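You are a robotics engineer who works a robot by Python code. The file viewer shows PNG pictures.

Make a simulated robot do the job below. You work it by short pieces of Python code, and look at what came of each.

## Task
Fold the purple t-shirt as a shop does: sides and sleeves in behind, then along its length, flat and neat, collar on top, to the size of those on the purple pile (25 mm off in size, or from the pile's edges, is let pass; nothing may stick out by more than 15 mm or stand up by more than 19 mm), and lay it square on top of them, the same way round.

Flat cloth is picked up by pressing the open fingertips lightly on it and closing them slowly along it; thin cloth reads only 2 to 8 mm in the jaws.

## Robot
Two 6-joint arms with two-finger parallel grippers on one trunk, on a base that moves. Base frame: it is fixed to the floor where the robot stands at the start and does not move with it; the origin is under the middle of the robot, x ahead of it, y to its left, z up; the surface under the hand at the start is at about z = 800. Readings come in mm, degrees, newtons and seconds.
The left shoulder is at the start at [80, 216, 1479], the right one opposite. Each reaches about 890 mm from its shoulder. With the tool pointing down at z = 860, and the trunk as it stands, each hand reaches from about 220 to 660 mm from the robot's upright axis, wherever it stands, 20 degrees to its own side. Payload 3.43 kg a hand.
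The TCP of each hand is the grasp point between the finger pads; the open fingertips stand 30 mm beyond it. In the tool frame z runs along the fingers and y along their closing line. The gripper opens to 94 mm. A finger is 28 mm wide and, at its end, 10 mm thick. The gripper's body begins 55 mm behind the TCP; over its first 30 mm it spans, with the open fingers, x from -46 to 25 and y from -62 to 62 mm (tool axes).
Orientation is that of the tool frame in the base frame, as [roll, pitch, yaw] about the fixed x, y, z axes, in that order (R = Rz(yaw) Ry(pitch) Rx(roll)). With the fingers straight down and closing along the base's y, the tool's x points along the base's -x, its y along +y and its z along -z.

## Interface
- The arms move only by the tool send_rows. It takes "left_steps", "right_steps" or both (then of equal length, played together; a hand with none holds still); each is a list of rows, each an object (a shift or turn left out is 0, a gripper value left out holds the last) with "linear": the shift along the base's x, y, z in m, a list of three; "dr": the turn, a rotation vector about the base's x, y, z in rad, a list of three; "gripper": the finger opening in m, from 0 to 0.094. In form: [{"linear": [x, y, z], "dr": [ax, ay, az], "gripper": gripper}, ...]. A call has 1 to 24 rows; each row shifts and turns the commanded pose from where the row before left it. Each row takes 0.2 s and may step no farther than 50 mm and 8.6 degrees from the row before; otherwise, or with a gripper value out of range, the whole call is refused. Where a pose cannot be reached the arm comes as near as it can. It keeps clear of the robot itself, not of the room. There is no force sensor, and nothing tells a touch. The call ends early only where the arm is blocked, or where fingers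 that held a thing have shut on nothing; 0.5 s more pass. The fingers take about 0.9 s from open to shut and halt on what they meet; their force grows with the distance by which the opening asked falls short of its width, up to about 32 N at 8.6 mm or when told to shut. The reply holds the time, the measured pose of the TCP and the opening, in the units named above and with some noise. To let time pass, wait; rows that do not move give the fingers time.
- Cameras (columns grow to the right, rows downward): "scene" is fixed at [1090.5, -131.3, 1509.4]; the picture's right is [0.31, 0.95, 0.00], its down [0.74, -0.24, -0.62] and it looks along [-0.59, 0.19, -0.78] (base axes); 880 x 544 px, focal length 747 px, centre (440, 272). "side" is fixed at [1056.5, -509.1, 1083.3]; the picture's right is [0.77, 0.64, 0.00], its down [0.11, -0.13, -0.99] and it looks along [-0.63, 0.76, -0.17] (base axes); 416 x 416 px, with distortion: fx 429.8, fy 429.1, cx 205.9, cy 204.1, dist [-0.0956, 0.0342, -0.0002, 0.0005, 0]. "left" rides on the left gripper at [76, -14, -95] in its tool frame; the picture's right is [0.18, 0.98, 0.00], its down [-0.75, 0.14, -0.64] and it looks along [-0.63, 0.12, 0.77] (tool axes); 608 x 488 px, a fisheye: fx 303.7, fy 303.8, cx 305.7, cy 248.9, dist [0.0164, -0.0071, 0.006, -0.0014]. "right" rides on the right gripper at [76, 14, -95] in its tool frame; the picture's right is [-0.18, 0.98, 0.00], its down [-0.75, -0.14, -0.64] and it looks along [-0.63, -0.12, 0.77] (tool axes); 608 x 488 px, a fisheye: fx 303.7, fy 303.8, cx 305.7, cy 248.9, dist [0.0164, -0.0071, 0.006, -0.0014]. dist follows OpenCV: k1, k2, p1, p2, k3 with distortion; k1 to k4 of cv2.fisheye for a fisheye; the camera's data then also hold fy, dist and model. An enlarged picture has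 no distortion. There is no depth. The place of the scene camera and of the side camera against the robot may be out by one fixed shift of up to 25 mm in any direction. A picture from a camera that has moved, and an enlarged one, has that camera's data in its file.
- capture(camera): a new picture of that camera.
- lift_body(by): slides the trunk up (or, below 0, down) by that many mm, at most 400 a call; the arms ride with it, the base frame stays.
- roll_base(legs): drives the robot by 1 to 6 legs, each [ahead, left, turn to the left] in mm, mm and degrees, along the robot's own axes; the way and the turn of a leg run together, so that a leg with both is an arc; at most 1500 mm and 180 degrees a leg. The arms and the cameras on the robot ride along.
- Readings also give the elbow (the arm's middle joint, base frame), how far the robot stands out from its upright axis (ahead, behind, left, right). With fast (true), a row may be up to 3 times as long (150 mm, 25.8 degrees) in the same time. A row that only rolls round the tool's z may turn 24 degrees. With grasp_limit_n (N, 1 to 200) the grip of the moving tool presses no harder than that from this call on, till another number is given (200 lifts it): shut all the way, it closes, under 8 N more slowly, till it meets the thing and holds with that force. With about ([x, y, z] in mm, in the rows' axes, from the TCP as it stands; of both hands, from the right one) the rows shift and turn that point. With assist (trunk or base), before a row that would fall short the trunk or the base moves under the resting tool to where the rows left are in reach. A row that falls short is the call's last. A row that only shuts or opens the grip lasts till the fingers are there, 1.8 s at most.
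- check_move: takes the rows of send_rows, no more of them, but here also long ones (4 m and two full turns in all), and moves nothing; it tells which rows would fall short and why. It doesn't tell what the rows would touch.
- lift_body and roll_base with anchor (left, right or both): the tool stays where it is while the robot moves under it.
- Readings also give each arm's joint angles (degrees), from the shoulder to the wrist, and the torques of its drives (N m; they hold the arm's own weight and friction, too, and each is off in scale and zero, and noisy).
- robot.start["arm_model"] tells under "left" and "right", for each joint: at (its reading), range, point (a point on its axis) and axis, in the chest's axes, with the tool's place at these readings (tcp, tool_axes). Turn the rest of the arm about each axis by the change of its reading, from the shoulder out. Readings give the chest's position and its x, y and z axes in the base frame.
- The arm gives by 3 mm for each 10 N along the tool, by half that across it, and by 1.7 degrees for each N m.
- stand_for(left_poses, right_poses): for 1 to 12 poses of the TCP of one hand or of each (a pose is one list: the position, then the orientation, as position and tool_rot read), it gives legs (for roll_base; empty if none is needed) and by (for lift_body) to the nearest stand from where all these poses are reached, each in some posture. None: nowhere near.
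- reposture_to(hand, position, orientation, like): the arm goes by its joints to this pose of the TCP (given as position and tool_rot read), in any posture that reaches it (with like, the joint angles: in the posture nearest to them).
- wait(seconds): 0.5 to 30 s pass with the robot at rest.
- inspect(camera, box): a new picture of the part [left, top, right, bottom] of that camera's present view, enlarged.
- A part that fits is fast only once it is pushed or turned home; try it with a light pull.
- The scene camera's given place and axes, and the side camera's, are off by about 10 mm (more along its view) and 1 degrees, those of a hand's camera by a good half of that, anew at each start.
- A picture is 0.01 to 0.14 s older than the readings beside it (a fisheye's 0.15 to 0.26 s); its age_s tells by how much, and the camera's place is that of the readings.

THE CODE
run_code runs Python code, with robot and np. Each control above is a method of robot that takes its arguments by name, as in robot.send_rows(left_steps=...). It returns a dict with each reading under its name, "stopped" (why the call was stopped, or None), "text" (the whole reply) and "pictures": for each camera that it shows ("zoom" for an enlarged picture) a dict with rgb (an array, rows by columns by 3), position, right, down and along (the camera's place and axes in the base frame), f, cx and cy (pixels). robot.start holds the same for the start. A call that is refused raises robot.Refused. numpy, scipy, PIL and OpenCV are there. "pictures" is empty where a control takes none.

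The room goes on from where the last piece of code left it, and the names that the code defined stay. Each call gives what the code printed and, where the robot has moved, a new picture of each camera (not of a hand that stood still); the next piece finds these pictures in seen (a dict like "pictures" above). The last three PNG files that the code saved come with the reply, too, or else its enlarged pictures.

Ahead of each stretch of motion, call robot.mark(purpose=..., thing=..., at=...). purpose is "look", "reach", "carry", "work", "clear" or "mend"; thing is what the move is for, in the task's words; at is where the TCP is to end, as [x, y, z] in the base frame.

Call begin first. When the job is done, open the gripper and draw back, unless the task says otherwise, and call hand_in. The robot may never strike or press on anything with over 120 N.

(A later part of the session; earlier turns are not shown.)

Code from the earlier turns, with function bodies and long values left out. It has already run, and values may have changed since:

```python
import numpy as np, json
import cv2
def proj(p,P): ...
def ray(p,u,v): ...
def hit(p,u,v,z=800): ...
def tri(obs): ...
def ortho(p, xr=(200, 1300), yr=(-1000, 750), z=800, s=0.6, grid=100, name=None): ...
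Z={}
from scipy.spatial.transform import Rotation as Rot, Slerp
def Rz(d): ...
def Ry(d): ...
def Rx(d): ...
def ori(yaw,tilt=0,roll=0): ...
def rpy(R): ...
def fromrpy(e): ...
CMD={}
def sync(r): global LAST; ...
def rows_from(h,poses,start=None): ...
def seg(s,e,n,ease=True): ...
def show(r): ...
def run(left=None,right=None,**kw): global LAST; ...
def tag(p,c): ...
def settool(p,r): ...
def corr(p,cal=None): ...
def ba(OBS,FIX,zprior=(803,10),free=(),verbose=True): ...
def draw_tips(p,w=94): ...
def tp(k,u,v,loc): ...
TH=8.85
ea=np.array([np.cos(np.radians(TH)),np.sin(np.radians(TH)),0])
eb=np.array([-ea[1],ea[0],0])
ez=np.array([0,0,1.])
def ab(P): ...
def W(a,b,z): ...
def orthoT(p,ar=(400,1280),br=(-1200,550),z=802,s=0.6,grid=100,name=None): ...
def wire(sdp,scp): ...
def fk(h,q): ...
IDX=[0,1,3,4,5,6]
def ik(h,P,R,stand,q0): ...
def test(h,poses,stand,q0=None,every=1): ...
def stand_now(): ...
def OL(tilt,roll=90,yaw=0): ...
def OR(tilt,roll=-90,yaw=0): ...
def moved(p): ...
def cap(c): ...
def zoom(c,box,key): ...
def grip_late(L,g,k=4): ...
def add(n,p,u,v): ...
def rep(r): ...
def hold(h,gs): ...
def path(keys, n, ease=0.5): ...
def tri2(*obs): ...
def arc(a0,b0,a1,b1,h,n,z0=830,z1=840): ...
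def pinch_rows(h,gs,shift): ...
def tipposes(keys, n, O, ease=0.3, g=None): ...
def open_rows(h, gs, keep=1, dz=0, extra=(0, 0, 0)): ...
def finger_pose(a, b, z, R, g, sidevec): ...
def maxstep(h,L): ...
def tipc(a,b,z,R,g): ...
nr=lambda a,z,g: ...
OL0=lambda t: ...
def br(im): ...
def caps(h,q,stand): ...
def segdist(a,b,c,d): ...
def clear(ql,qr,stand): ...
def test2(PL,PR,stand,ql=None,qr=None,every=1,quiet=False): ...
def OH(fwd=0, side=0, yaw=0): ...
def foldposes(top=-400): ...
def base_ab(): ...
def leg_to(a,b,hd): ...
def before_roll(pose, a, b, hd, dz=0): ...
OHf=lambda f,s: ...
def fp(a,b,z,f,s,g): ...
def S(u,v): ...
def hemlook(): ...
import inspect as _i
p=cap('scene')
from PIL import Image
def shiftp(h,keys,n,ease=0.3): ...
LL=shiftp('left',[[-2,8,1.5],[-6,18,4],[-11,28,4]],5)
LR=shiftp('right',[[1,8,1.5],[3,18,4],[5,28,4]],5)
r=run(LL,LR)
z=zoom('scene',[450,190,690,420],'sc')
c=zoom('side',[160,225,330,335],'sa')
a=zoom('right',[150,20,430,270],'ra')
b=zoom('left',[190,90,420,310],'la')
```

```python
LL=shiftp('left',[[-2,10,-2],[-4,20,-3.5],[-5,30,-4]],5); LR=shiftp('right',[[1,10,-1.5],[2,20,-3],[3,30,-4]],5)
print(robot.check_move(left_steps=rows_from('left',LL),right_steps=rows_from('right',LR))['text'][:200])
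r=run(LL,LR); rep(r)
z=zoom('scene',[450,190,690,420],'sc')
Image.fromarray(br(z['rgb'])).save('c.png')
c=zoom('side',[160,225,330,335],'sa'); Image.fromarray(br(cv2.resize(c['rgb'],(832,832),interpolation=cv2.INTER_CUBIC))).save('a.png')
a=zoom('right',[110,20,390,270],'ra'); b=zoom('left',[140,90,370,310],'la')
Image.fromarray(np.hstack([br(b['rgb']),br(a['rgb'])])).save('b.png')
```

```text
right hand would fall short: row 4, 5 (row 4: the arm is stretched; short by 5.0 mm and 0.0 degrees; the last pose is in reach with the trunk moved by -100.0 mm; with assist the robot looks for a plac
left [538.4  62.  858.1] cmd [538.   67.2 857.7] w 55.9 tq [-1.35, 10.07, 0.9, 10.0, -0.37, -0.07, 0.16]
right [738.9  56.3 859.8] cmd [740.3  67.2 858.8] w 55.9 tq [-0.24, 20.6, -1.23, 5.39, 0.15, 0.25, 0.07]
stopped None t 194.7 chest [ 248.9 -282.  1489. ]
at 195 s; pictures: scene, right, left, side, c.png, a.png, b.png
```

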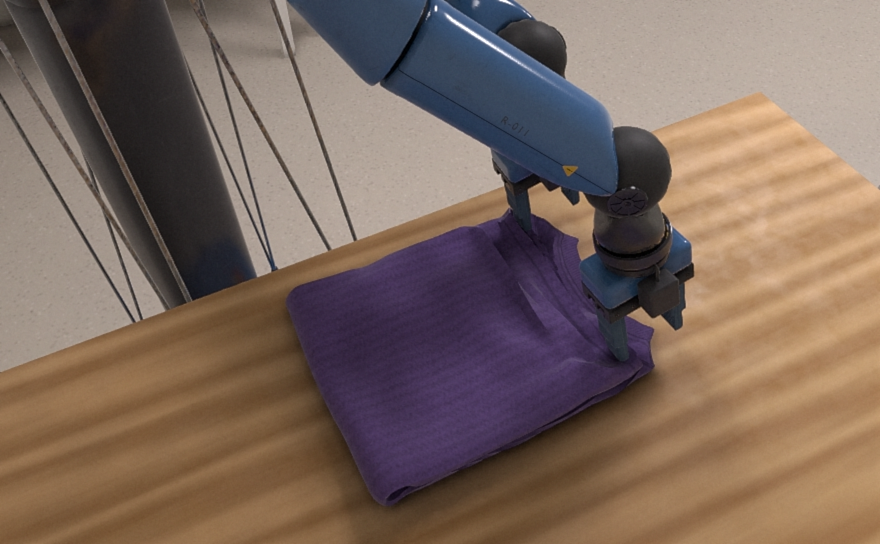

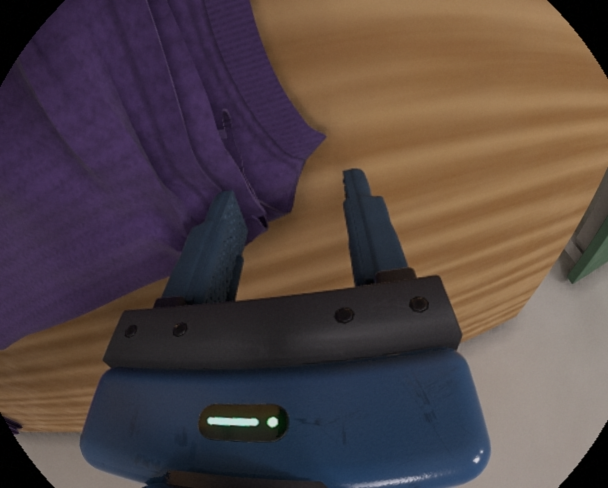

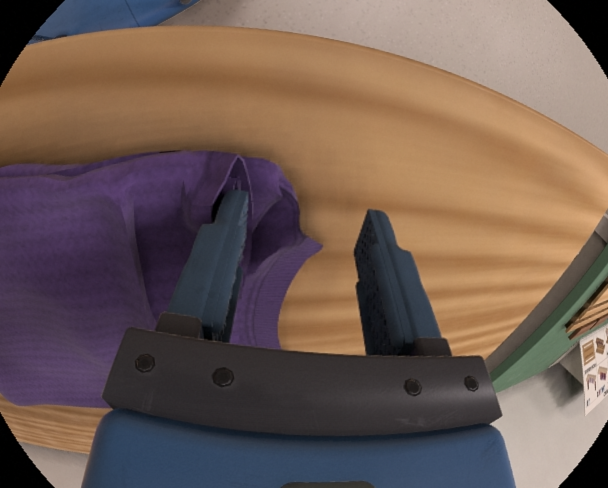

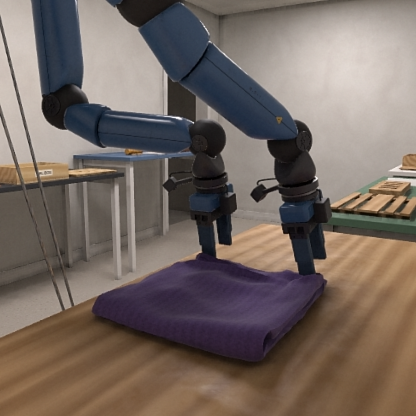

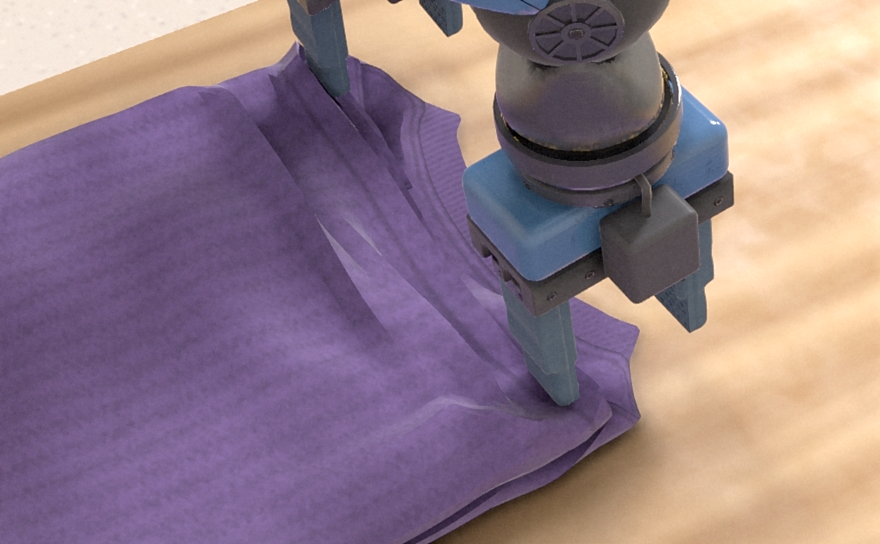

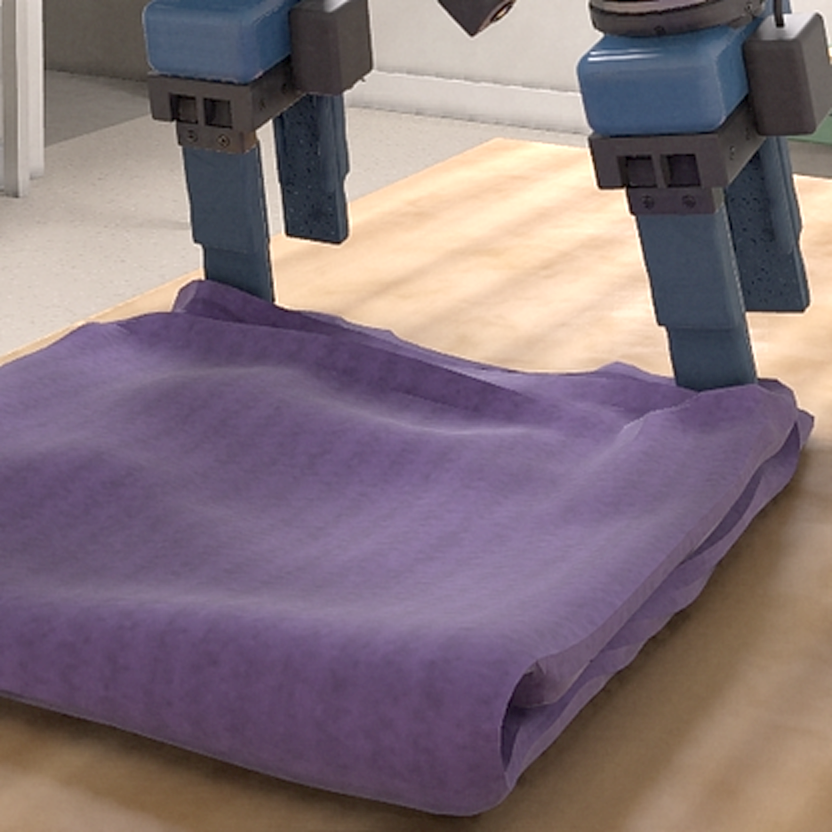

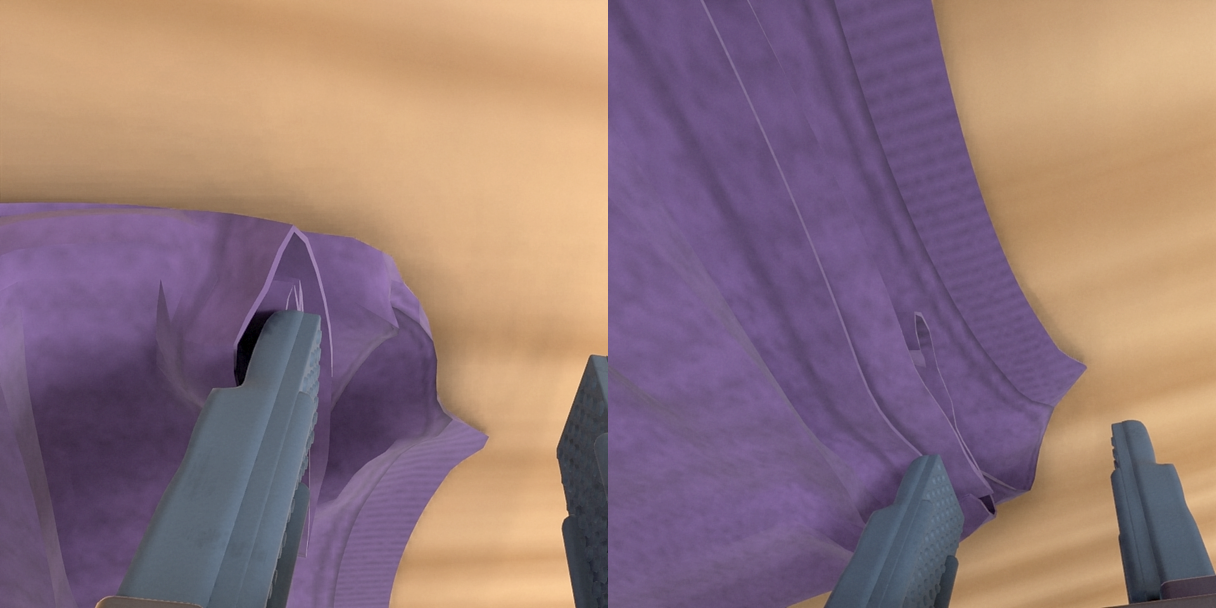

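```python
sync(r)
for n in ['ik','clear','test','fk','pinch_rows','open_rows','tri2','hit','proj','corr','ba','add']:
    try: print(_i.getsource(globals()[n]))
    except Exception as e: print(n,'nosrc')
show(r); print(r['text'][:1500])
am=robot.start['arm_model']
for h in('left','right'):
    print(h,{k:v for k,v in am[h].items()} if isinstance(am[h],dict) else am[h])
print(IDX)
```

```text
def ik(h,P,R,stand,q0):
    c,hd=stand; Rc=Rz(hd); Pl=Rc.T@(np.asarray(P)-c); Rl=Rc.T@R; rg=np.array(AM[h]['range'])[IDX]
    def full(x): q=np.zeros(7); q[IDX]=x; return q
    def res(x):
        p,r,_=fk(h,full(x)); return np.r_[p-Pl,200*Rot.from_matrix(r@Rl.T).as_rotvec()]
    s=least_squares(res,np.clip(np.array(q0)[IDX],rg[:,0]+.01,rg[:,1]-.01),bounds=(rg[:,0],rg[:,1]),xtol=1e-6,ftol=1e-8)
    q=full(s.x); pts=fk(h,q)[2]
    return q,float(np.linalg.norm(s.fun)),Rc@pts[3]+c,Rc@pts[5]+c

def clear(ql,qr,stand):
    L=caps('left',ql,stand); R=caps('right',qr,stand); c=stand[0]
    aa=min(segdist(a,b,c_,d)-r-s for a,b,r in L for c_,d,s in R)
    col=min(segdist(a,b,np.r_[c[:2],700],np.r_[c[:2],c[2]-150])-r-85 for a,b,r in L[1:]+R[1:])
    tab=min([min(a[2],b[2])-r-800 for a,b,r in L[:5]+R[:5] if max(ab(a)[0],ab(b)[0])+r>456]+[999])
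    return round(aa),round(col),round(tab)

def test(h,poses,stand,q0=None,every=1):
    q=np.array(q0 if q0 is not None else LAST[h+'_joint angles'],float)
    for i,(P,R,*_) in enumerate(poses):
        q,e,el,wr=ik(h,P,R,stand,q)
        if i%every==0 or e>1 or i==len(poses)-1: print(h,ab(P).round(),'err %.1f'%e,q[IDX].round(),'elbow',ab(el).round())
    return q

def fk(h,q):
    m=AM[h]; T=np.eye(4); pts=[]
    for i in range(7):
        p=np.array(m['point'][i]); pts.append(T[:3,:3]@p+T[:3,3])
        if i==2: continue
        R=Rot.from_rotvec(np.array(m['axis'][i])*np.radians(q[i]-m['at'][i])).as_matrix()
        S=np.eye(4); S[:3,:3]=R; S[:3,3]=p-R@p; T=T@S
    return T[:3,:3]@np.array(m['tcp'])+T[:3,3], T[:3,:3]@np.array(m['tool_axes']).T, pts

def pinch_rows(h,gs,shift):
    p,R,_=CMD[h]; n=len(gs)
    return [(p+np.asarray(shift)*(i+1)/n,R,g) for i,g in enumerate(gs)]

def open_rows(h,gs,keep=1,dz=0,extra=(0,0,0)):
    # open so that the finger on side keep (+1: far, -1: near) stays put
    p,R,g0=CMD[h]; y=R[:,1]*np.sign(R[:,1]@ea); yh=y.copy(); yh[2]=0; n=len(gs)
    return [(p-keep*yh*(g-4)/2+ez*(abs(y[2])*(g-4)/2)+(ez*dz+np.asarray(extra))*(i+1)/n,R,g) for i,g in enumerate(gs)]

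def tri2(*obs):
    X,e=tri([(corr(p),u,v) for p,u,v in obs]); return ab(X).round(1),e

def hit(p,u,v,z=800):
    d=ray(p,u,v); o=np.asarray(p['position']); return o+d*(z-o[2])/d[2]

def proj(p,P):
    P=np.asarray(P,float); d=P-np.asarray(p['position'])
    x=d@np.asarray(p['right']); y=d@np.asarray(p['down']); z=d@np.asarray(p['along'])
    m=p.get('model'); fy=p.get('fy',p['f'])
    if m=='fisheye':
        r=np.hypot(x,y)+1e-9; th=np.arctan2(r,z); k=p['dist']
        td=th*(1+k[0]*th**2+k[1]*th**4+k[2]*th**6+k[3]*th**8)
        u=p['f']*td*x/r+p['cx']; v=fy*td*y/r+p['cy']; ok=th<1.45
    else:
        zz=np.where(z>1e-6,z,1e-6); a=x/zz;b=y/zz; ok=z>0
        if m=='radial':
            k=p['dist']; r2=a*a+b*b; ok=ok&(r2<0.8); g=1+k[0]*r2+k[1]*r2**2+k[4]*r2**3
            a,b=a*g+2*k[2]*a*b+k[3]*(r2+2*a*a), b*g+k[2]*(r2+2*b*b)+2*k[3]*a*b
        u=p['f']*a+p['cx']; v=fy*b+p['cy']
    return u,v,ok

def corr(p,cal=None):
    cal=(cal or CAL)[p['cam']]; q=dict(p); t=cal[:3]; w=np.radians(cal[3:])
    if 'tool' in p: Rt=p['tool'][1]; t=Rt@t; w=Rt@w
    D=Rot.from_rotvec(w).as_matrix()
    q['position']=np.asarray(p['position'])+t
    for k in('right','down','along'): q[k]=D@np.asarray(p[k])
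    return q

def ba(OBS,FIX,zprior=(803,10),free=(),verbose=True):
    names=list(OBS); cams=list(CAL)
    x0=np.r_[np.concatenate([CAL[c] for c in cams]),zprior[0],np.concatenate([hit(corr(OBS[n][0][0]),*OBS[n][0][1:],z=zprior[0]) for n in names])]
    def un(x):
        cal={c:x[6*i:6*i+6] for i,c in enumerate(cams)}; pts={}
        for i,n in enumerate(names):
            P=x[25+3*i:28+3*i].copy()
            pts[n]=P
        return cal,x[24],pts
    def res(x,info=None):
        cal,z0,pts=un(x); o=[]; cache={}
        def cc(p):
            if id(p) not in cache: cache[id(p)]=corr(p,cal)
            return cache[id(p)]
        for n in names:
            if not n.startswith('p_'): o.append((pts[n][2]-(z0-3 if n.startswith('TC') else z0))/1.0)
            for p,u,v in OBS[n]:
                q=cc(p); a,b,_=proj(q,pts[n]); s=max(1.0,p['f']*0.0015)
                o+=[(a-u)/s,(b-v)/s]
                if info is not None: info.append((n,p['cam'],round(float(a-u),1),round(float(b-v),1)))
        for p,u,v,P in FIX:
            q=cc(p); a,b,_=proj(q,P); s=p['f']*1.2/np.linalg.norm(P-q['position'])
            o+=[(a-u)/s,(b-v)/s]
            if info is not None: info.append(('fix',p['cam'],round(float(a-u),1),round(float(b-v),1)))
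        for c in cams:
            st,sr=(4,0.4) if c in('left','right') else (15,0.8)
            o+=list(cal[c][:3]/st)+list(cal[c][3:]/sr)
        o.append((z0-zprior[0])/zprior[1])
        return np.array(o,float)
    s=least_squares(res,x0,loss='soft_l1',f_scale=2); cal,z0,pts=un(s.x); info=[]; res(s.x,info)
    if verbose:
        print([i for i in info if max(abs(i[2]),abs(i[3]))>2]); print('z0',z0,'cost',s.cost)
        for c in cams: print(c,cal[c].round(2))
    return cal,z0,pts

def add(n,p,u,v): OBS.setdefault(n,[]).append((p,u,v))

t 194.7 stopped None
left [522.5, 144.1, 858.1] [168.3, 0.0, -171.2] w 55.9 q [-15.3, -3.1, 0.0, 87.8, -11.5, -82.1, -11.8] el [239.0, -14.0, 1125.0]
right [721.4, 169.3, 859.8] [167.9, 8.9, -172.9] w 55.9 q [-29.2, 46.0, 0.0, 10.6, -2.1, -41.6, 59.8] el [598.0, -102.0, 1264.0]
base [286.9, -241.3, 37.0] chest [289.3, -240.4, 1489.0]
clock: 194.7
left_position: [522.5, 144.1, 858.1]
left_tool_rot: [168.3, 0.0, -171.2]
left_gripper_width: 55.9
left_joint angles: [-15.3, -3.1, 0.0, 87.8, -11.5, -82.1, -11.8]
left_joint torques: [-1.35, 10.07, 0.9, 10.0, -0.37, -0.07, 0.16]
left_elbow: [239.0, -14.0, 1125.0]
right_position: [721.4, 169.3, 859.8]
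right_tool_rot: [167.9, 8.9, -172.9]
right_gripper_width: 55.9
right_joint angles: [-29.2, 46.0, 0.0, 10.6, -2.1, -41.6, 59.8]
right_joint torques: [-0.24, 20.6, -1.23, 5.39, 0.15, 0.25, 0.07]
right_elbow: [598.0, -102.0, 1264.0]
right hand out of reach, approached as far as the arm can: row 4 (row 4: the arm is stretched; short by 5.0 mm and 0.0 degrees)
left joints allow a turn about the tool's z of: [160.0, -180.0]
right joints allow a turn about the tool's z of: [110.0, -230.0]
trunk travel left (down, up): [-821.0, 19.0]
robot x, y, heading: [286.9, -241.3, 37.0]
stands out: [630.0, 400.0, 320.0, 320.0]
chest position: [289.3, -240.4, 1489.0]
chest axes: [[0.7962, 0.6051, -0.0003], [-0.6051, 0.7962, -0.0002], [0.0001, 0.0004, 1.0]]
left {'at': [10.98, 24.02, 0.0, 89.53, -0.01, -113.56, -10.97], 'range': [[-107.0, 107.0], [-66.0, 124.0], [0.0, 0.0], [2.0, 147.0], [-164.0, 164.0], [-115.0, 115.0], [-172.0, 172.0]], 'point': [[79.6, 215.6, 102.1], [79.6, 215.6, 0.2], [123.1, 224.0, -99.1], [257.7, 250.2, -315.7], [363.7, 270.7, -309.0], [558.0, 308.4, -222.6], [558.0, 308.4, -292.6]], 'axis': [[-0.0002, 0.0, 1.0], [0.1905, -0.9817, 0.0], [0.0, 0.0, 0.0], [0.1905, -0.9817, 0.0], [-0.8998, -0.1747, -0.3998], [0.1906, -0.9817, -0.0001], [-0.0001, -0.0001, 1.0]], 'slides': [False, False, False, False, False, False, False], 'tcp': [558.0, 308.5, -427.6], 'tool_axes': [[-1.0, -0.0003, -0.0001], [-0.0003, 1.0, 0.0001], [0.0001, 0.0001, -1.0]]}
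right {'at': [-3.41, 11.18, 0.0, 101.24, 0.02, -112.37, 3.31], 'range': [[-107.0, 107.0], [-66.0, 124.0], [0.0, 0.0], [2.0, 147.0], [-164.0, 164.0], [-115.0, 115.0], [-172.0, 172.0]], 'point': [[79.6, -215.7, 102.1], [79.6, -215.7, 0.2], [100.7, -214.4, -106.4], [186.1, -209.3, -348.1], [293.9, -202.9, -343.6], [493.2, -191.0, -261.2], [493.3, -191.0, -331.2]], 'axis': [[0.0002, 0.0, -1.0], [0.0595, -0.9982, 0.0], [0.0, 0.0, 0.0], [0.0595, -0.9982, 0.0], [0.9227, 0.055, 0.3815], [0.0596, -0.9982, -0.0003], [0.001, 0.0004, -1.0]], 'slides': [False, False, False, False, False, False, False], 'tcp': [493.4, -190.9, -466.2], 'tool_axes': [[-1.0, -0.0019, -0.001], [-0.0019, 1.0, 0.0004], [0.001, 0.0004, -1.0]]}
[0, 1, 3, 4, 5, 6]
at 195 s; pictures: none, as the robot has not moved
```

```python
def st(a,b,z,hd): return (W(a,b,z),TH+hd)
def solve(h,pose,stand,seeds=None):
    out=[]
    for s in seeds or [[0,20,0,80,0,-70,j7] for j7 in(-120,-40,40,120)]:
        q,e,el,wr=ik(h,pose[0],pose[1],stand,np.array(s,float))
        if e<1 and not any(np.abs(q-o).max()<2 for o in out): out.append(q)
    return out
gl=tipc(523,-255,820,OL(47,90,90),44); 
for rollR in(-90,90):
  gr=tipc(756,-255,820,OR(47,rollR,90),44)
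  print('rollR',rollR)
  for (a,b,z,hd) in [(246,-830,1400,50),(246,-830,1300,50),(246,-750,1400,45),(246,-750,1400,60),(246,-700,1400,35),(230,-700,1450,50),(246,-830,1350,35),(246,-650,1480,40)]:
    S=st(a,b,z,hd); L=solve('left',gl,S); R=solve('right',gr,S)
    print((a,b,z,hd),[q[IDX].round().tolist() for q in L],[q[IDX].round().tolist() for q in R],[clear(l,r_,S) for l in L[:1] for r_ in R[:1]])
```

```text
rollR -90
(246, -830, 1400, 50) [[-23.0, 15.0, 67.0, -46.0, -65.0, -14.0]] [] []
(246, -830, 1300, 50) [[-23.0, 14.0, 87.0, -41.0, -78.0, -27.0]] [[-9.0, 37.0, 50.0, 30.0, -49.0, -134.0]] [(92, 117, 30)]
(246, -750, 1400, 45) [[-28.0, 6.0, 79.0, -47.0, -74.0, -8.0]] [[-9.0, 33.0, 39.0, 43.0, -39.0, -152.0]] [(90, 95, 30)]
(246, -750, 1400, 60) [[-41.0, 17.0, 65.0, -47.0, -70.0, -7.0]] [[8.0, 19.0, 61.0, 38.0, -47.0, -146.0]] [(80, 84, 30)]
(246, -700, 1400, 35) [[-26.0, -2.0, 88.0, -47.0, -81.0, -3.0]] [[-17.0, 33.0, 39.0, 44.0, -41.0, -155.0]] [(84, 90, 30)]
(230, -700, 1450, 50) [[-40.0, 13.0, 60.0, -49.0, -71.0, 6.0]] [[1.0, 26.0, 41.0, 50.0, -39.0, -163.0]] [(83, 82, 30)]
(246, -830, 1350, 35) [[-7.0, 4.0, 91.0, -42.0, -73.0, -24.0]] [] []
(246, -650, 1480, 40) [[-39.0, 5.0, 65.0, -49.0, -76.0, 14.0]] [[-7.0, 30.0, 27.0, -120.0, 35.0, 2.0]] [(91, 79, 30)]
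rollR 90
(246, -830, 1400, 50) [[-23.0, 15.0, 67.0, -46.0, -65.0, -14.0]] [] []
(246, -830, 1300, 50) [[-23.0, 14.0, 87.0, -41.0, -78.0, -27.0]] [[-9.0, 37.0, 50.0, 30.0, -49.0, 46.0]] [(76, 117, 30)]
(246, -750, 1400, 45) [[-28.0, 6.0, 79.0, -47.0, -74.0, -8.0]] [[-9.0, 33.0, 39.0, 43.0, -39.0, 28.0]] [(76, 95, 30)]
(246, -750, 1400, 60) [[-41.0, 17.0, 65.0, -47.0, -70.0, -7.0]] [[8.0, 19.0, 61.0, -142.0, 47.0, -146.0], [8.0, 19.0, 61.0, 38.0, -47.0, 34.0]] [(76, 84, 30)]
(246, -700, 1400, 35) [[-26.0, -2.0, 88.0, -47.0, -81.0, -3.0]] [[-17.0, 33.0, 39.0, 44.0, -41.0, 25.0]] [(76, 90, 30)]
(230, -700, 1450, 50) [[-40.0, 13.0, 60.0, -49.0, -71.0, 6.0]] [[1.0, 26.0, 41.0, 50.0, -39.0, 16.0]] [(76, 82, 30)]
(246, -830, 1350, 35) [[-7.0, 4.0, 91.0, -42.0, -73.0, -24.0]] [] []
(246, -650, 1480, 40) [[-39.0, 5.0, 65.0, -49.0, -76.0, 14.0]] [[-7.0, 30.0, 27.0, 61.0, -35.0, 2.0]] [(76, 79, 30)]
at 195 s; pictures: none, as the robot has not moved
```

```python
for zc in(1100,1150,1200,1250,1300):
  for dA in(-20,0,25):
    S=st(272,-830,zc,-6); res=[]
    for h,O,(a,b),roll in(('left',OL,(1161,-825),90),('right',OR,(1143,-1045),-90)):
        for t in range(10,80,2):
            q,e,el,wr=ik(h,*tipc(a+dA,b,862,O(t,roll,-4.7),8)[:2],S,np.array([0,50,0,40,0,-40,-90 if h=='left' else 90.]))
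            if e<0.5 and q[3]>15: res.append((t,q)); break
        else: res.append((None,q))
    print(zc,dA,[(t,q[IDX].round().tolist()) for t,q in res],clear(res[0][1],res[1][1],S))
```

```text
1100 -20 [(30, [-10.0, 74.0, 27.0, -6.0, -72.0, -78.0]), (None, [-9.0, 38.0, 71.0, 164.0, 32.0, 105.0])] (131, 236, -20)
1100 0 [(36, [-10.0, 73.0, 27.0, -7.0, -65.0, -77.0]), (None, [-9.0, 42.0, 64.0, 164.0, 29.0, 106.0])] (132, 250, -3)
1100 25 [(44, [-10.0, 72.0, 25.0, -10.0, -55.0, -76.0]), (78, [-9.0, 48.0, 54.0, 163.0, 25.0, 107.0])] (132, 268, 10)
1150 -20 [(30, [-10.0, 74.0, 19.0, -7.0, -64.0, -77.0]), (78, [-9.0, 37.0, 65.0, 163.0, 25.0, 108.0])] (133, 231, 10)
1150 0 [(36, [-10.0, 75.0, 15.0, -8.0, -55.0, -76.0]), (76, [-9.0, 42.0, 58.0, 163.0, 24.0, 108.0])] (133, 248, 14)
1150 25 [(46, [-10.0, 69.0, 21.0, -12.0, -46.0, -74.0]), (72, [-8.0, 49.0, 47.0, 164.0, 25.0, 107.0])] (130, 273, 22)
1200 -20 [(34, [-11.0, 66.0, 26.0, -8.0, -58.0, -76.0]), (72, [-9.0, 38.0, 58.0, 163.0, 25.0, 107.0])] (133, 235, 22)
1200 0 [(40, [-11.0, 67.0, 20.0, -10.0, -48.0, -74.0]), (70, [-8.0, 43.0, 50.0, 163.0, 24.0, 108.0])] (131, 254, 26)
1200 25 [(52, [-10.0, 64.0, 20.0, -17.0, -34.0, -69.0]), (66, [-8.0, 53.0, 35.0, 163.0, 22.0, 109.0])] (120, 284, 34)
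1250 -20 [(38, [-11.0, 63.0, 21.0, -10.0, -47.0, -73.0]), (66, [-9.0, 41.0, 49.0, 164.0, 24.0, 108.0])] (131, 245, 34)
1250 0 [(48, [-11.0, 60.0, 23.0, -16.0, -36.0, -69.0]), (64, [-8.0, 47.0, 37.0, 162.0, 22.0, 109.0])] (122, 268, 38)
1250 25 [(None, [-11.0, 55.0, 12.0, -127.0, -14.0, 41.0]), (None, [-8.0, 50.0, 26.0, 100.0, 6.0, 172.0])] (122, 277, 18)
1300 -20 [(48, [-11.0, 56.0, 20.0, -19.0, -31.0, -65.0]), (62, [-8.0, 46.0, 33.0, 159.0, 18.0, 114.0])] (120, 262, 42)
1300 0 [(None, [-12.0, 51.0, 12.0, 44.0, 17.0, -130.0]), (None, [-8.0, 44.0, 29.0, 100.0, 6.0, 172.0])] (126, 259, 22)
1300 25 [(None, [-11.0, 52.0, 12.0, 46.0, 14.0, -132.0]), (None, [-8.0, 48.0, 24.0, 100.0, 5.0, 172.0])] (134, 273, 33)
at 195 s; pictures: none, as the robot has not moved
```

```python
for zc in(1100,1150,1200):
  for dA in(-20,0,25):
    S=st(272,-830,zc,-6); res=[]
    for h,O,(a,b),roll,j7 in(('left',OL,(1161,-825),90,-76),('right',OR,(1143,-1045),-90,-76),('right',OR,(1143,-1045),90,104)):
        for t in range(10,80,2):
            q,e,el,wr=ik(h,*tipc(a+dA,b,862,O(t,roll,-4.7),8)[:2],S,np.array([-10,70,0,30,0,-60,j7*1.]))
            if e<0.5 and q[3]>15: res.append((t,q)); break
        else: res.append((None,q))
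    print(zc,dA,[(t,q[IDX].round().tolist()) for t,q in res],clear(res[0][1],res[1][1],S),clear(res[0][1],res[2][1],S))
```

```text
1100 -20 [(30, [-10.0, 74.0, 27.0, -6.0, -72.0, -78.0]), (30, [-7.0, 74.0, 27.0, -3.0, -72.0, -84.0]), (30, [-7.0, 74.0, 27.0, -3.0, -72.0, 96.0])] (113, 328, 101) (64, 328, 101)
1100 0 [(36, [-10.0, 73.0, 27.0, -7.0, -65.0, -77.0]), (36, [-8.0, 73.0, 27.0, -4.0, -64.0, -83.0]), (36, [-8.0, 73.0, 27.0, -4.0, -64.0, 97.0])] (113, 326, 91) (64, 326, 91)
1100 25 [(44, [-10.0, 72.0, 25.0, -10.0, -55.0, -76.0]), (44, [-8.0, 73.0, 24.0, -6.0, -53.0, -82.0]), (44, [-8.0, 73.0, 24.0, -6.0, -53.0, 98.0])] (113, 324, 77) (64, 324, 77)
1150 -20 [(30, [-10.0, 74.0, 19.0, -7.0, -64.0, -77.0]), (30, [-7.0, 74.0, 19.0, -3.0, -63.0, -83.0]), (30, [-7.0, 74.0, 19.0, -3.0, -63.0, 97.0])] (113, 327, 101) (64, 327, 101)
1150 0 [(36, [-10.0, 75.0, 15.0, -8.0, -55.0, -76.0]), (38, [-8.0, 69.0, 27.0, -5.0, -58.0, -83.0]), (38, [-8.0, 69.0, 27.0, -5.0, -58.0, 97.0])] (113, 323, 88) (64, 323, 88)
1150 25 [(46, [-10.0, 69.0, 21.0, -12.0, -46.0, -74.0]), (46, [-8.0, 70.0, 19.0, -7.0, -44.0, -81.0]), (46, [-8.0, 70.0, 19.0, -7.0, -44.0, 99.0])] (113, 318, 74) (64, 318, 74)
1200 -20 [(34, [-11.0, 66.0, 26.0, -8.0, -58.0, -76.0]), (34, [-8.0, 65.0, 26.0, -4.0, -58.0, -83.0]), (34, [-8.0, 65.0, 26.0, -4.0, -58.0, 97.0])] (113, 308, 95) (64, 308, 95)
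1200 0 [(40, [-11.0, 67.0, 20.0, -10.0, -48.0, -74.0]), (40, [-8.0, 68.0, 19.0, -6.0, -47.0, -81.0]), (40, [-8.0, 67.0, 20.0, -6.0, -47.0, 99.0])] (113, 312, 85) (64, 312, 85)
1200 25 [(52, [-10.0, 64.0, 20.0, -17.0, -34.0, -69.0]), (52, [-8.0, 65.0, 18.0, -10.0, -32.0, -77.0]), (52, [-8.0, 65.0, 18.0, -10.0, -32.0, 103.0])] (113, 306, 62) (64, 306, 62)
at 195 s; pictures: none, as the robot has not moved
```

```python
print(list(Z.keys()))
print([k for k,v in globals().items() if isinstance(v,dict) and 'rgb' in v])
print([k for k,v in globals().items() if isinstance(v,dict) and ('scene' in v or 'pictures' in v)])
P=robot.start['pictures']
im=[cv2.resize(P[c]['rgb'],(int(P[c]['rgb'].shape[1]*488/P[c]['rgb'].shape[0]),488)) for c in P]
Image.fromarray(np.vstack([np.pad(np.hstack(im[:2]),((0,0),(0,1500-im[0].shape[1]-im[1].shape[1]),(0,0))),np.pad(np.hstack(im[2:]),((0,0),(0,1500-im[2].shape[1]-im[3].shape[1]),(0,0)))])).save('a.png')
print(robot.start['text'][:1500])
```

```text
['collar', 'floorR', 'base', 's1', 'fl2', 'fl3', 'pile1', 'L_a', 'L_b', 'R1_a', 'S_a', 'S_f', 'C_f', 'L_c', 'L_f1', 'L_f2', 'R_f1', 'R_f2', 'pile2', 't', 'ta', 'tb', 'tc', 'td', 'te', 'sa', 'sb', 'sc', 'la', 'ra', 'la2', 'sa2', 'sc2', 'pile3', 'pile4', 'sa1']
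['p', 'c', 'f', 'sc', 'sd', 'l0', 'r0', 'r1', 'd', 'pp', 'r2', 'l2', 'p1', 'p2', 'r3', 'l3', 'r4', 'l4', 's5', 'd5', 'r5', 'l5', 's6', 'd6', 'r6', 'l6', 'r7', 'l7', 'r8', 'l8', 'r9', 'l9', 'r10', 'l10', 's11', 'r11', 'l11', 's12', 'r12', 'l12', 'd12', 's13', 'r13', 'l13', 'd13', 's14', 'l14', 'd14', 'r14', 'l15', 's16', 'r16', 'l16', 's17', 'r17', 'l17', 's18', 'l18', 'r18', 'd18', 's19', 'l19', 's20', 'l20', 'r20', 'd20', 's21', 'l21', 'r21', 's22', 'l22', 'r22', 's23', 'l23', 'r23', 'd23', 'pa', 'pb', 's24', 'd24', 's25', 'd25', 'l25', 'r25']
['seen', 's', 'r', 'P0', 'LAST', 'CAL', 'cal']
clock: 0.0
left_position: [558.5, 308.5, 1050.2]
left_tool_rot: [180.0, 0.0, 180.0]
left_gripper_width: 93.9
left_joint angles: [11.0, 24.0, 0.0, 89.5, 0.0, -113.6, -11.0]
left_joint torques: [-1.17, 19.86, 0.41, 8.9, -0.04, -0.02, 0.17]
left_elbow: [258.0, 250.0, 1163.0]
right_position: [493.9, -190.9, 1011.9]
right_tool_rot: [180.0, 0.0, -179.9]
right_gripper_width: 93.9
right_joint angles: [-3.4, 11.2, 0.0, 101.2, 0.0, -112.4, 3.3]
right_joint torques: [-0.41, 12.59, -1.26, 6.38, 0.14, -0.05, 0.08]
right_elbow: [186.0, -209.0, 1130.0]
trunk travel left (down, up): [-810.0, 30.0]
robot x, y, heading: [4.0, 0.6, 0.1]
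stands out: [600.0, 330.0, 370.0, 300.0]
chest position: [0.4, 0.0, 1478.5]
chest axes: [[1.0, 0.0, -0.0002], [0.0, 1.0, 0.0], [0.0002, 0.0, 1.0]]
at 195 s; pictures: a.png
```

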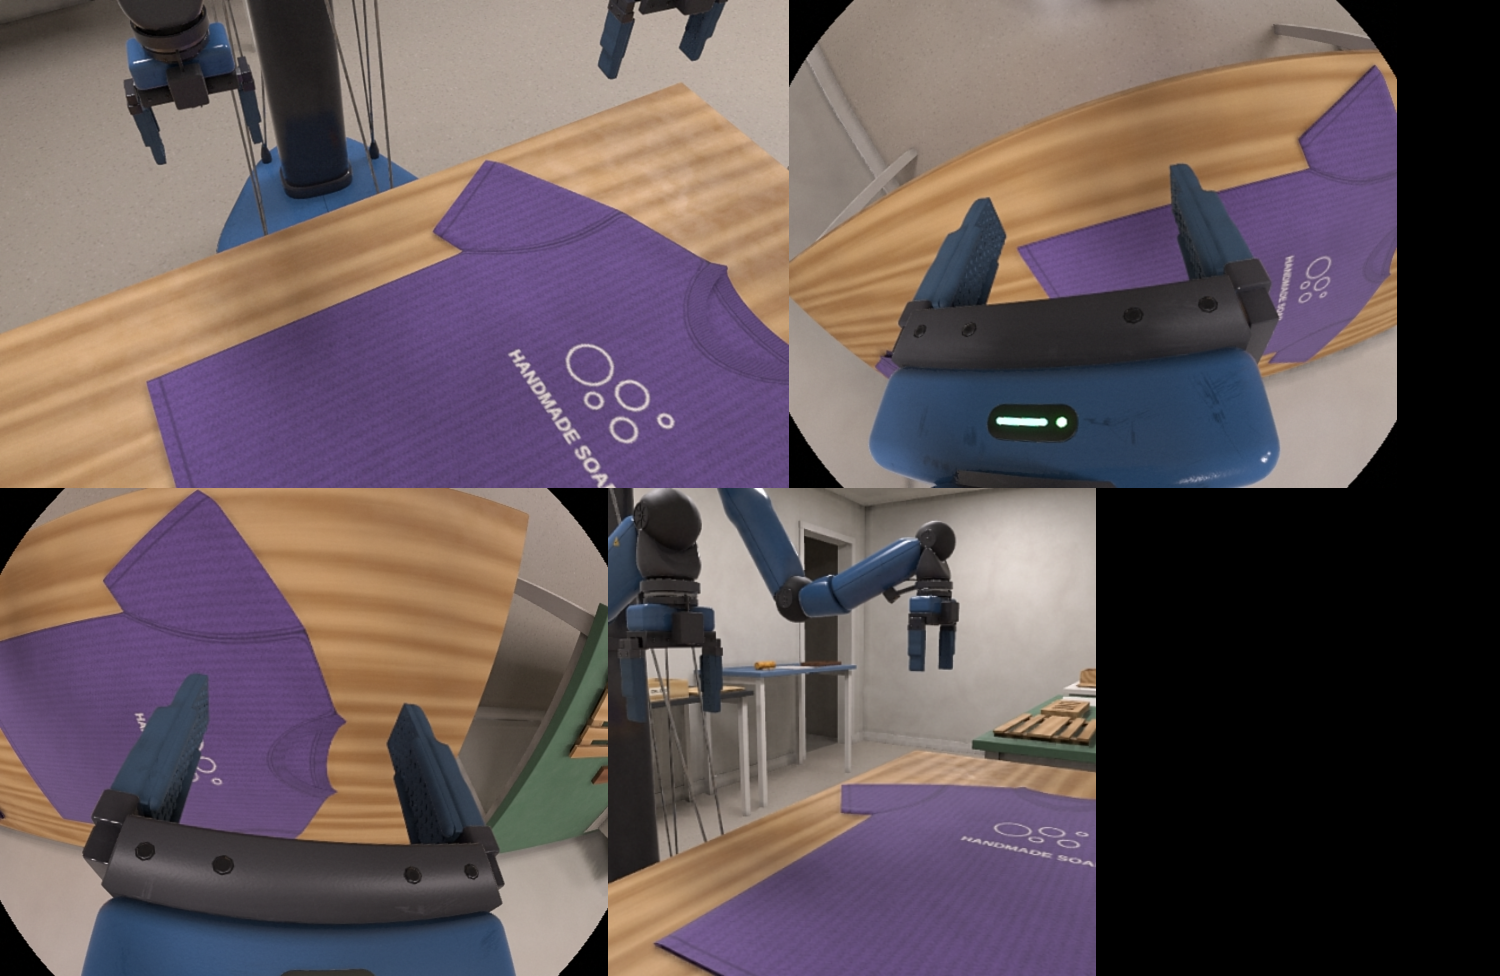

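```python
def PL_(u,v):
    # pile frame: u along the pile from the collar tips, v to the left of its centre line
    c,s=np.cos(np.radians(PYAW)),np.sin(np.radians(PYAW)); return (P0ab[0]+u*c-v*s,P0ab[1]+u*s+v*c)
PYAW=-4.7; P0ab=np.array([793.,-899.])
for zc in(1130,1200,1280,1350):
  S=st(272,-830,zc,-6); print('chest',zc)
  for u,z in[(-60,1235),(0,1195),(60,1150),(140,1085),(220,1010),(290,930),(340,862)]:
    ok=[]
    for t in range(0,100,6):
        ql,e1,_,_=ik('left',*tipc(*PL_(u,116),z,OL(t,90,PYAW),8)[:2],S,np.array([-15,50,0,70,0,-80,-76.]))
        qr,e2,_,_=ik('right',*tipc(*PL_(u,-116),z,OR(t,90,PYAW),8)[:2],S,np.array([-15,50,0,70,0,-80,100.]))
        if max(e1,e2)<0.5 and min(ql[3],qr[3])>12: ok.append((t,clear(ql,qr,S)))
    print('  ',u,z,ok[0] if ok else None,ok[-1] if ok else None)
```

```text
chest 1130
   -60 1235 None None
   0 1195 None None
   60 1150 (72, (75, 219, 43)) (96, (75, 153, -40))
   140 1085 (54, (75, 251, 62)) (96, (75, 152, -53))
   220 1010 (0, (75, 361, 270)) (96, (75, 163, -49))
   290 930 (18, (75, 332, 186)) (96, (75, 187, -33))
   340 862 (30, (75, 324, 101)) (90, (75, 218, -14))
chest 1200
   -60 1235 None None
   0 1195 None None
   60 1150 (66, (75, 193, 71)) (96, (75, 115, -5))
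   140 1085 (48, (75, 232, 99)) (96, (75, 125, -4))
   220 1010 (0, (75, 339, 284)) (96, (75, 146, 7))
   290 930 (18, (75, 321, 186)) (96, (75, 180, 31))
   340 862 (36, (75, 300, 91)) (96, (75, 233, -25))
chest 1280
   -60 1235 None None
   0 1195 None None
   60 1150 (54, (75, 178, 128)) (96, (75, 93, 59))
   140 1085 (36, (75, 225, 165)) (96, (75, 107, 64))
   220 1010 (0, (75, 325, 284)) (96, (75, 135, 79))
   290 930 (18, (75, 318, 186)) (96, (75, 185, 43))
   340 862 (42, (75, 292, 81)) (72, (75, 239, 22))
chest 1350
   -60 1235 None None
   0 1195 (54, (75, 138, 169)) (96, (75, 88, 132))
   60 1150 (48, (75, 156, 173)) (96, (75, 91, 132))
   140 1085 (24, (75, 227, 232)) (96, (75, 100, 130))
   220 1010 (0, (75, 320, 284)) (90, (75, 132, 134))
   290 930 (24, (75, 298, 178)) (96, (75, 217, 43))
   340 862 None None
at 195 s; pictures: none, as the robot has not moved
```

```python
for zc in(1400,1440):
  S=st(272,-830,zc,-6); print('chest',zc)
  for u,z in[(-60,1235),(-20,1210),(0,1195),(60,1150),(140,1085),(220,1010)]:
    ok=[]
    for t in range(0,100,6):
        ql,e1,_,_=ik('left',*tipc(*PL_(u,116),z,OL(t,90,PYAW),8)[:2],S,np.array([-15,20,0,100,0,-80,-76.]))
        qr,e2,_,_=ik('right',*tipc(*PL_(u,-116),z,OR(t,90,PYAW),8)[:2],S,np.array([-15,20,0,100,0,-80,100.]))
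        if max(e1,e2)<0.5 and min(ql[3],qr[3])>12: ok.append((t,clear(ql,qr,S),ql[IDX].round().tolist()))
    print('  ',u,z,ok[0] if ok else None,ok[-1][:2] if ok else None)
gl=tipc(523,-255,820,OL(47,90,90),44); gr=tipc(756,-255,820,OR(47,90,90),44)
for (a,b,z,hd) in [(240,-750,1400,45),(240,-720,1420,45),(240,-700,1430,42),(240,-720,1420,50),(240,-700,1420,35)]:
    S=st(a,b,z,hd); L=solve('left',gl,S,[[-28,6,0,79,-47,-74,-8]]); R=solve('right',gr,S,[[-9,33,0,39,43,-39,28]])
    print((a,b,z,hd),[q[IDX].round().tolist() for q in L],[q[IDX].round().tolist() for q in R],[clear(l,r_,S) for l in L[:1] for r_ in R[:1]])
```

```text
chest 1400
   -60 1235 None None
   -20 1210 (84, (75, 86, 183), [-32.0, -10.0, 145.0, -40.0, -59.0, -63.0]) (96, (75, 86, 187))
   0 1195 (48, (75, 127, 206), [-24.0, 18.0, 141.0, -20.0, -113.0, -81.0]) (96, (75, 88, 185))
   60 1150 (36, (75, 165, 226), [-18.0, 25.0, 124.0, -12.0, -114.0, -79.0]) (96, (75, 91, 182))
   140 1085 (12, (75, 240, 295), [-12.0, 42.0, 85.0, -3.0, -115.0, -78.0]) (96, (75, 98, 179))
   220 1010 (6, (75, 295, 279), [-10.0, 58.0, 39.0, -1.0, -91.0, -79.0]) (96, (75, 138, 123))
chest 1440
   -60 1235 (90, (75, 79, 234), [-39.0, -21.0, 145.0, -57.0, -51.0, -46.0]) (96, (75, 80, 237))
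   -20 1210 (48, (75, 107, 231), [-25.0, 12.0, 144.0, -21.0, -110.0, -79.0]) (96, (75, 86, 231))
   0 1195 (42, (75, 123, 240), [-22.0, 16.0, 138.0, -17.0, -113.0, -79.0]) (96, (75, 89, 228))
   60 1150 (30, (75, 163, 263), [-17.0, 24.0, 119.0, -10.0, -114.0, -78.0]) (96, (75, 91, 223))
   140 1085 (0, (75, 260, 359), [-11.0, 47.0, 68.0, -0.0, -115.0, -78.0]) (90, (75, 98, 209))
   220 1010 (6, (75, 297, 279), [-10.0, 60.0, 29.0, -1.0, -83.0, -79.0]) (96, (75, 147, 123))
(240, -750, 1400, 45) [[-28.0, 7.0, 78.0, -47.0, -74.0, -8.0]] [[-9.0, 34.0, 37.0, 44.0, -39.0, 27.0]] [(76, 95, 30)]
(240, -720, 1420, 45) [[-32.0, 7.0, 74.0, -48.0, -75.0, -2.0]] [[-7.0, 29.0, 41.0, 45.0, -40.0, 24.0]] [(76, 88, 30)]
(240, -700, 1430, 42) [[-33.0, 5.0, 75.0, -48.0, -76.0, 1.0]] [[-9.0, 30.0, 38.0, 48.0, -39.0, 20.0]] [(76, 87, 30)]
(240, -720, 1420, 50) [[-37.0, 10.0, 70.0, -48.0, -74.0, -2.0]] [[-1.0, 24.0, 50.0, 43.0, -43.0, 27.0]] [(76, 85, 30)]
(240, -700, 1420, 35) [[-27.0, -0.0, 83.0, -48.0, -79.0, -0.0]] [[-16.0, 39.0, 23.0, 54.0, -35.0, 13.0]] [(76, 91, 30)]
at 195 s; pictures: none, as the robot has not moved
```

```python
GS=(240,-720,45); DZ=-69
preL=tipc(523,-325,872,OL(47,90,90),46); preR=tipc(754,-325,872,OR(47,90,90),46)
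bl=before_roll(preL,*GS,DZ); brr=before_roll(preR,*GS,DZ)
print(ab(bl[0]).round(),ab(brr[0]).round())
def blend(h,offs,end,n):
    # TCP through the offsets (table axes) and on to the pose `end`; the turn starts after the last offset
    p,R,g=CMD[h]; out=[(p+ea*k[0]+eb*k[1]+ez*k[2],R,None) for k in offs]
    q0=out[-1][0]; rv=Rot.from_matrix(end[1]@R.T).as_rotvec(); c=q0+ez*0.8*(end[0][2]-q0[2])
    for i in range(1,n+1):
        t=i/n; t=0.6*t+0.4*(3*t*t-2*t**3)
        out.append(((1-t)**2*q0+2*t*(1-t)*c+t*t*end[0],Rot.from_rotvec(rv*t).as_matrix()@R,g+(end[2]-g)*t if i==n else None))
    return out
LL=blend('left',[[-1,7,-1],[-1,15,-2],[-1,23,-2],[-1,29,3]],bl,8)
LR=blend('right',[[0,0,3],[0,-2,8],[0,-4,14],[0,-6,20]],brr,8)
print(maxstep('left',LL),maxstep('right',LR))
o,ql,qr=test2(LL,LR,stand_now(),every=2)
print(robot.check_move(left_steps=rows_from('left',LL),right_steps=rows_from('right',LR))['text'][:400])
```

```text
[625.  -8. 961.] [846. -75. 961.]
(np.float64(28.3), np.float64(5.8)) (np.float64(34.1), np.float64(5.6))
[537.  69. 857.] [739.  56. 863.] err 0.0 0.0 [-14.  -3.  87. -11. -82. -13.] [-29.  48.   7.  -2. -40.  60.] clear (30, 94, 91)
[537.  85. 856.] [739.  52. 874.] err 0.0 6.3 [-11.  -2.  87. -11. -81. -16.] [-29.  51.   2.  -2. -39.  60.] clear (35, 95, 90)
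[538.  90. 875.] [740.  49. 891.] err 0.0 21.7 [-12.  -3.  91. -14. -83. -16.] [-28.  52.   2.   1. -40.  58.] clear (44, 94, 106)
[548.  79. 910.] [752.  35. 920.] err 0.0 51.7 [-19.  -5.  97. -23. -84. -14.] [-24.  53.   2.  13. -39.  48.] clear (71, 91, 121)
[574.  50. 940.] [784.  -2. 944.] err 0.0 77.8 [-30.  -4.  98. -34. -87.  -9.] [-13.  52.   2.  39. -40.  22.] clear (110, 88, 116)
[610.  10. 957.] [828. -53. 958.] err 0.0 82.7 [-40.   1.  92. -44. -89.  -4.] [ -1.  50.   2.  63. -47.  -4.] clear (130, 78, 105)
[625.  -8. 961.] [846. -75. 961.] err 0.0 79.2 [-43.   3.  88. -47. -90.  -2.] [  3.  49.   2.  69. -50. -11.] clear (130, 73, 103)
every row is in reach
at 195 s; pictures: scene, side
```

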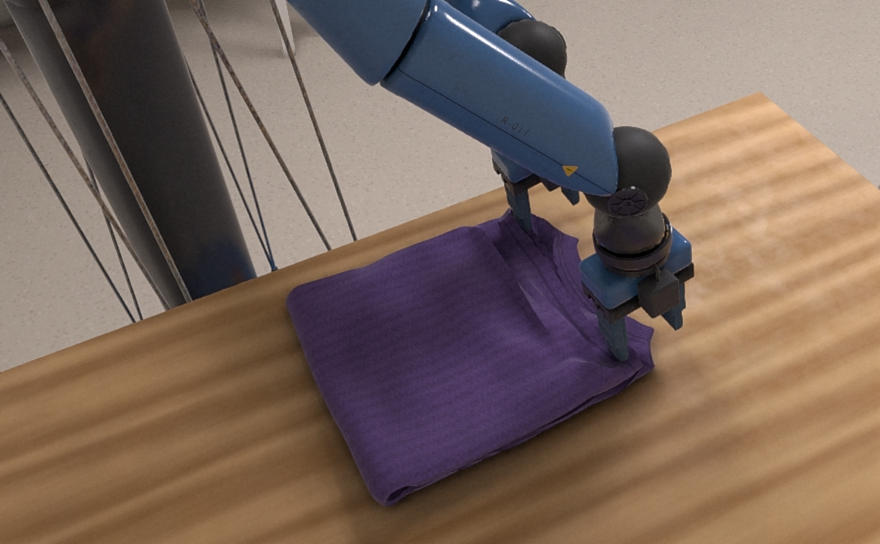

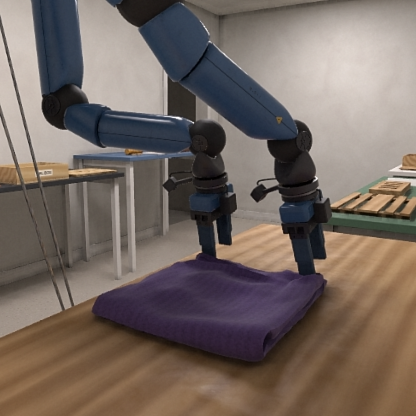

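```python
o,ql,qr=test2(LL[3:],LR[3:],stand_now(),qr=[-29,38,0,30,-2,-50,60],every=2)
assert max(x[0] for x in o)<1 and min(x[1] for x in o)>15
robot.mark(purpose='clear',thing='purple t-shirt (hem smoothed, hands lift)',at=LR[-1][0].round().tolist())
r=run(LL,LR); rep(r)
s26=cap('scene'); d26=cap('side')
orthoT(s26,(440,900),(-400,200),z=815,s=1.8,grid=50,name='o1.png')
c=zoom('side',[85,235,335,385],'sa'); Image.fromarray(br(c['rgb'])).save('a.png')
z=zoom('scene',[450,190,690,420],'sc'); Image.fromarray(br(z['rgb'])).save('c.png')
```

```text
[537.  91. 861.] [739.  50. 880.] err 0.0 0.0 [-10.  -2.  87. -11. -82. -17.] [-29.  35.  37.  -1. -57.  59.] clear (35, 96, 95)
[541.  87. 893.] [744.  45. 905.] err 0.0 0.0 [-15.  -5.  94. -18. -83. -15.] [-27.  27.  54.   4. -60.  58.] clear (38, 92, 119)
[559.  66. 926.] [766.  19. 933.] err 0.0 0.0 [-24.  -5.  98. -28. -86. -12.] [-21.  20.  68.  12. -60.  54.] clear (47, 91, 141)
[592.  30. 950.] [806. -27. 952.] err 0.0 0.0 [-35.  -2.  95. -39. -88.  -7.] [-11.  15.  75.  25. -57.  45.] clear (61, 83, 151)
[625.  -8. 961.] [846. -75. 961.] err 0.0 0.0 [-43.   3.  88. -47. -90.  -2.] [ -1.  14.  75.  37. -57.  35.] clear (61, 73, 151)
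left [625.6  -8.  961.5] cmd [625.3  -7.6 961.5] w 45.6 tq [-1.04, 12.27, 0.66, 9.5, -0.77, -0.03, 0.15]
right [846.7 -75.2 962.1] cmd [846.4 -74.5 961.5] w 46.0 tq [-0.57, 14.28, -1.21, 7.14, 0.77, 0.47, 0.1]
stopped None t 198.9 chest [ 249.1 -282.7 1489.4]
at 199 s; pictures: scene, right, left, side, o1.png, a.png, c.png
```

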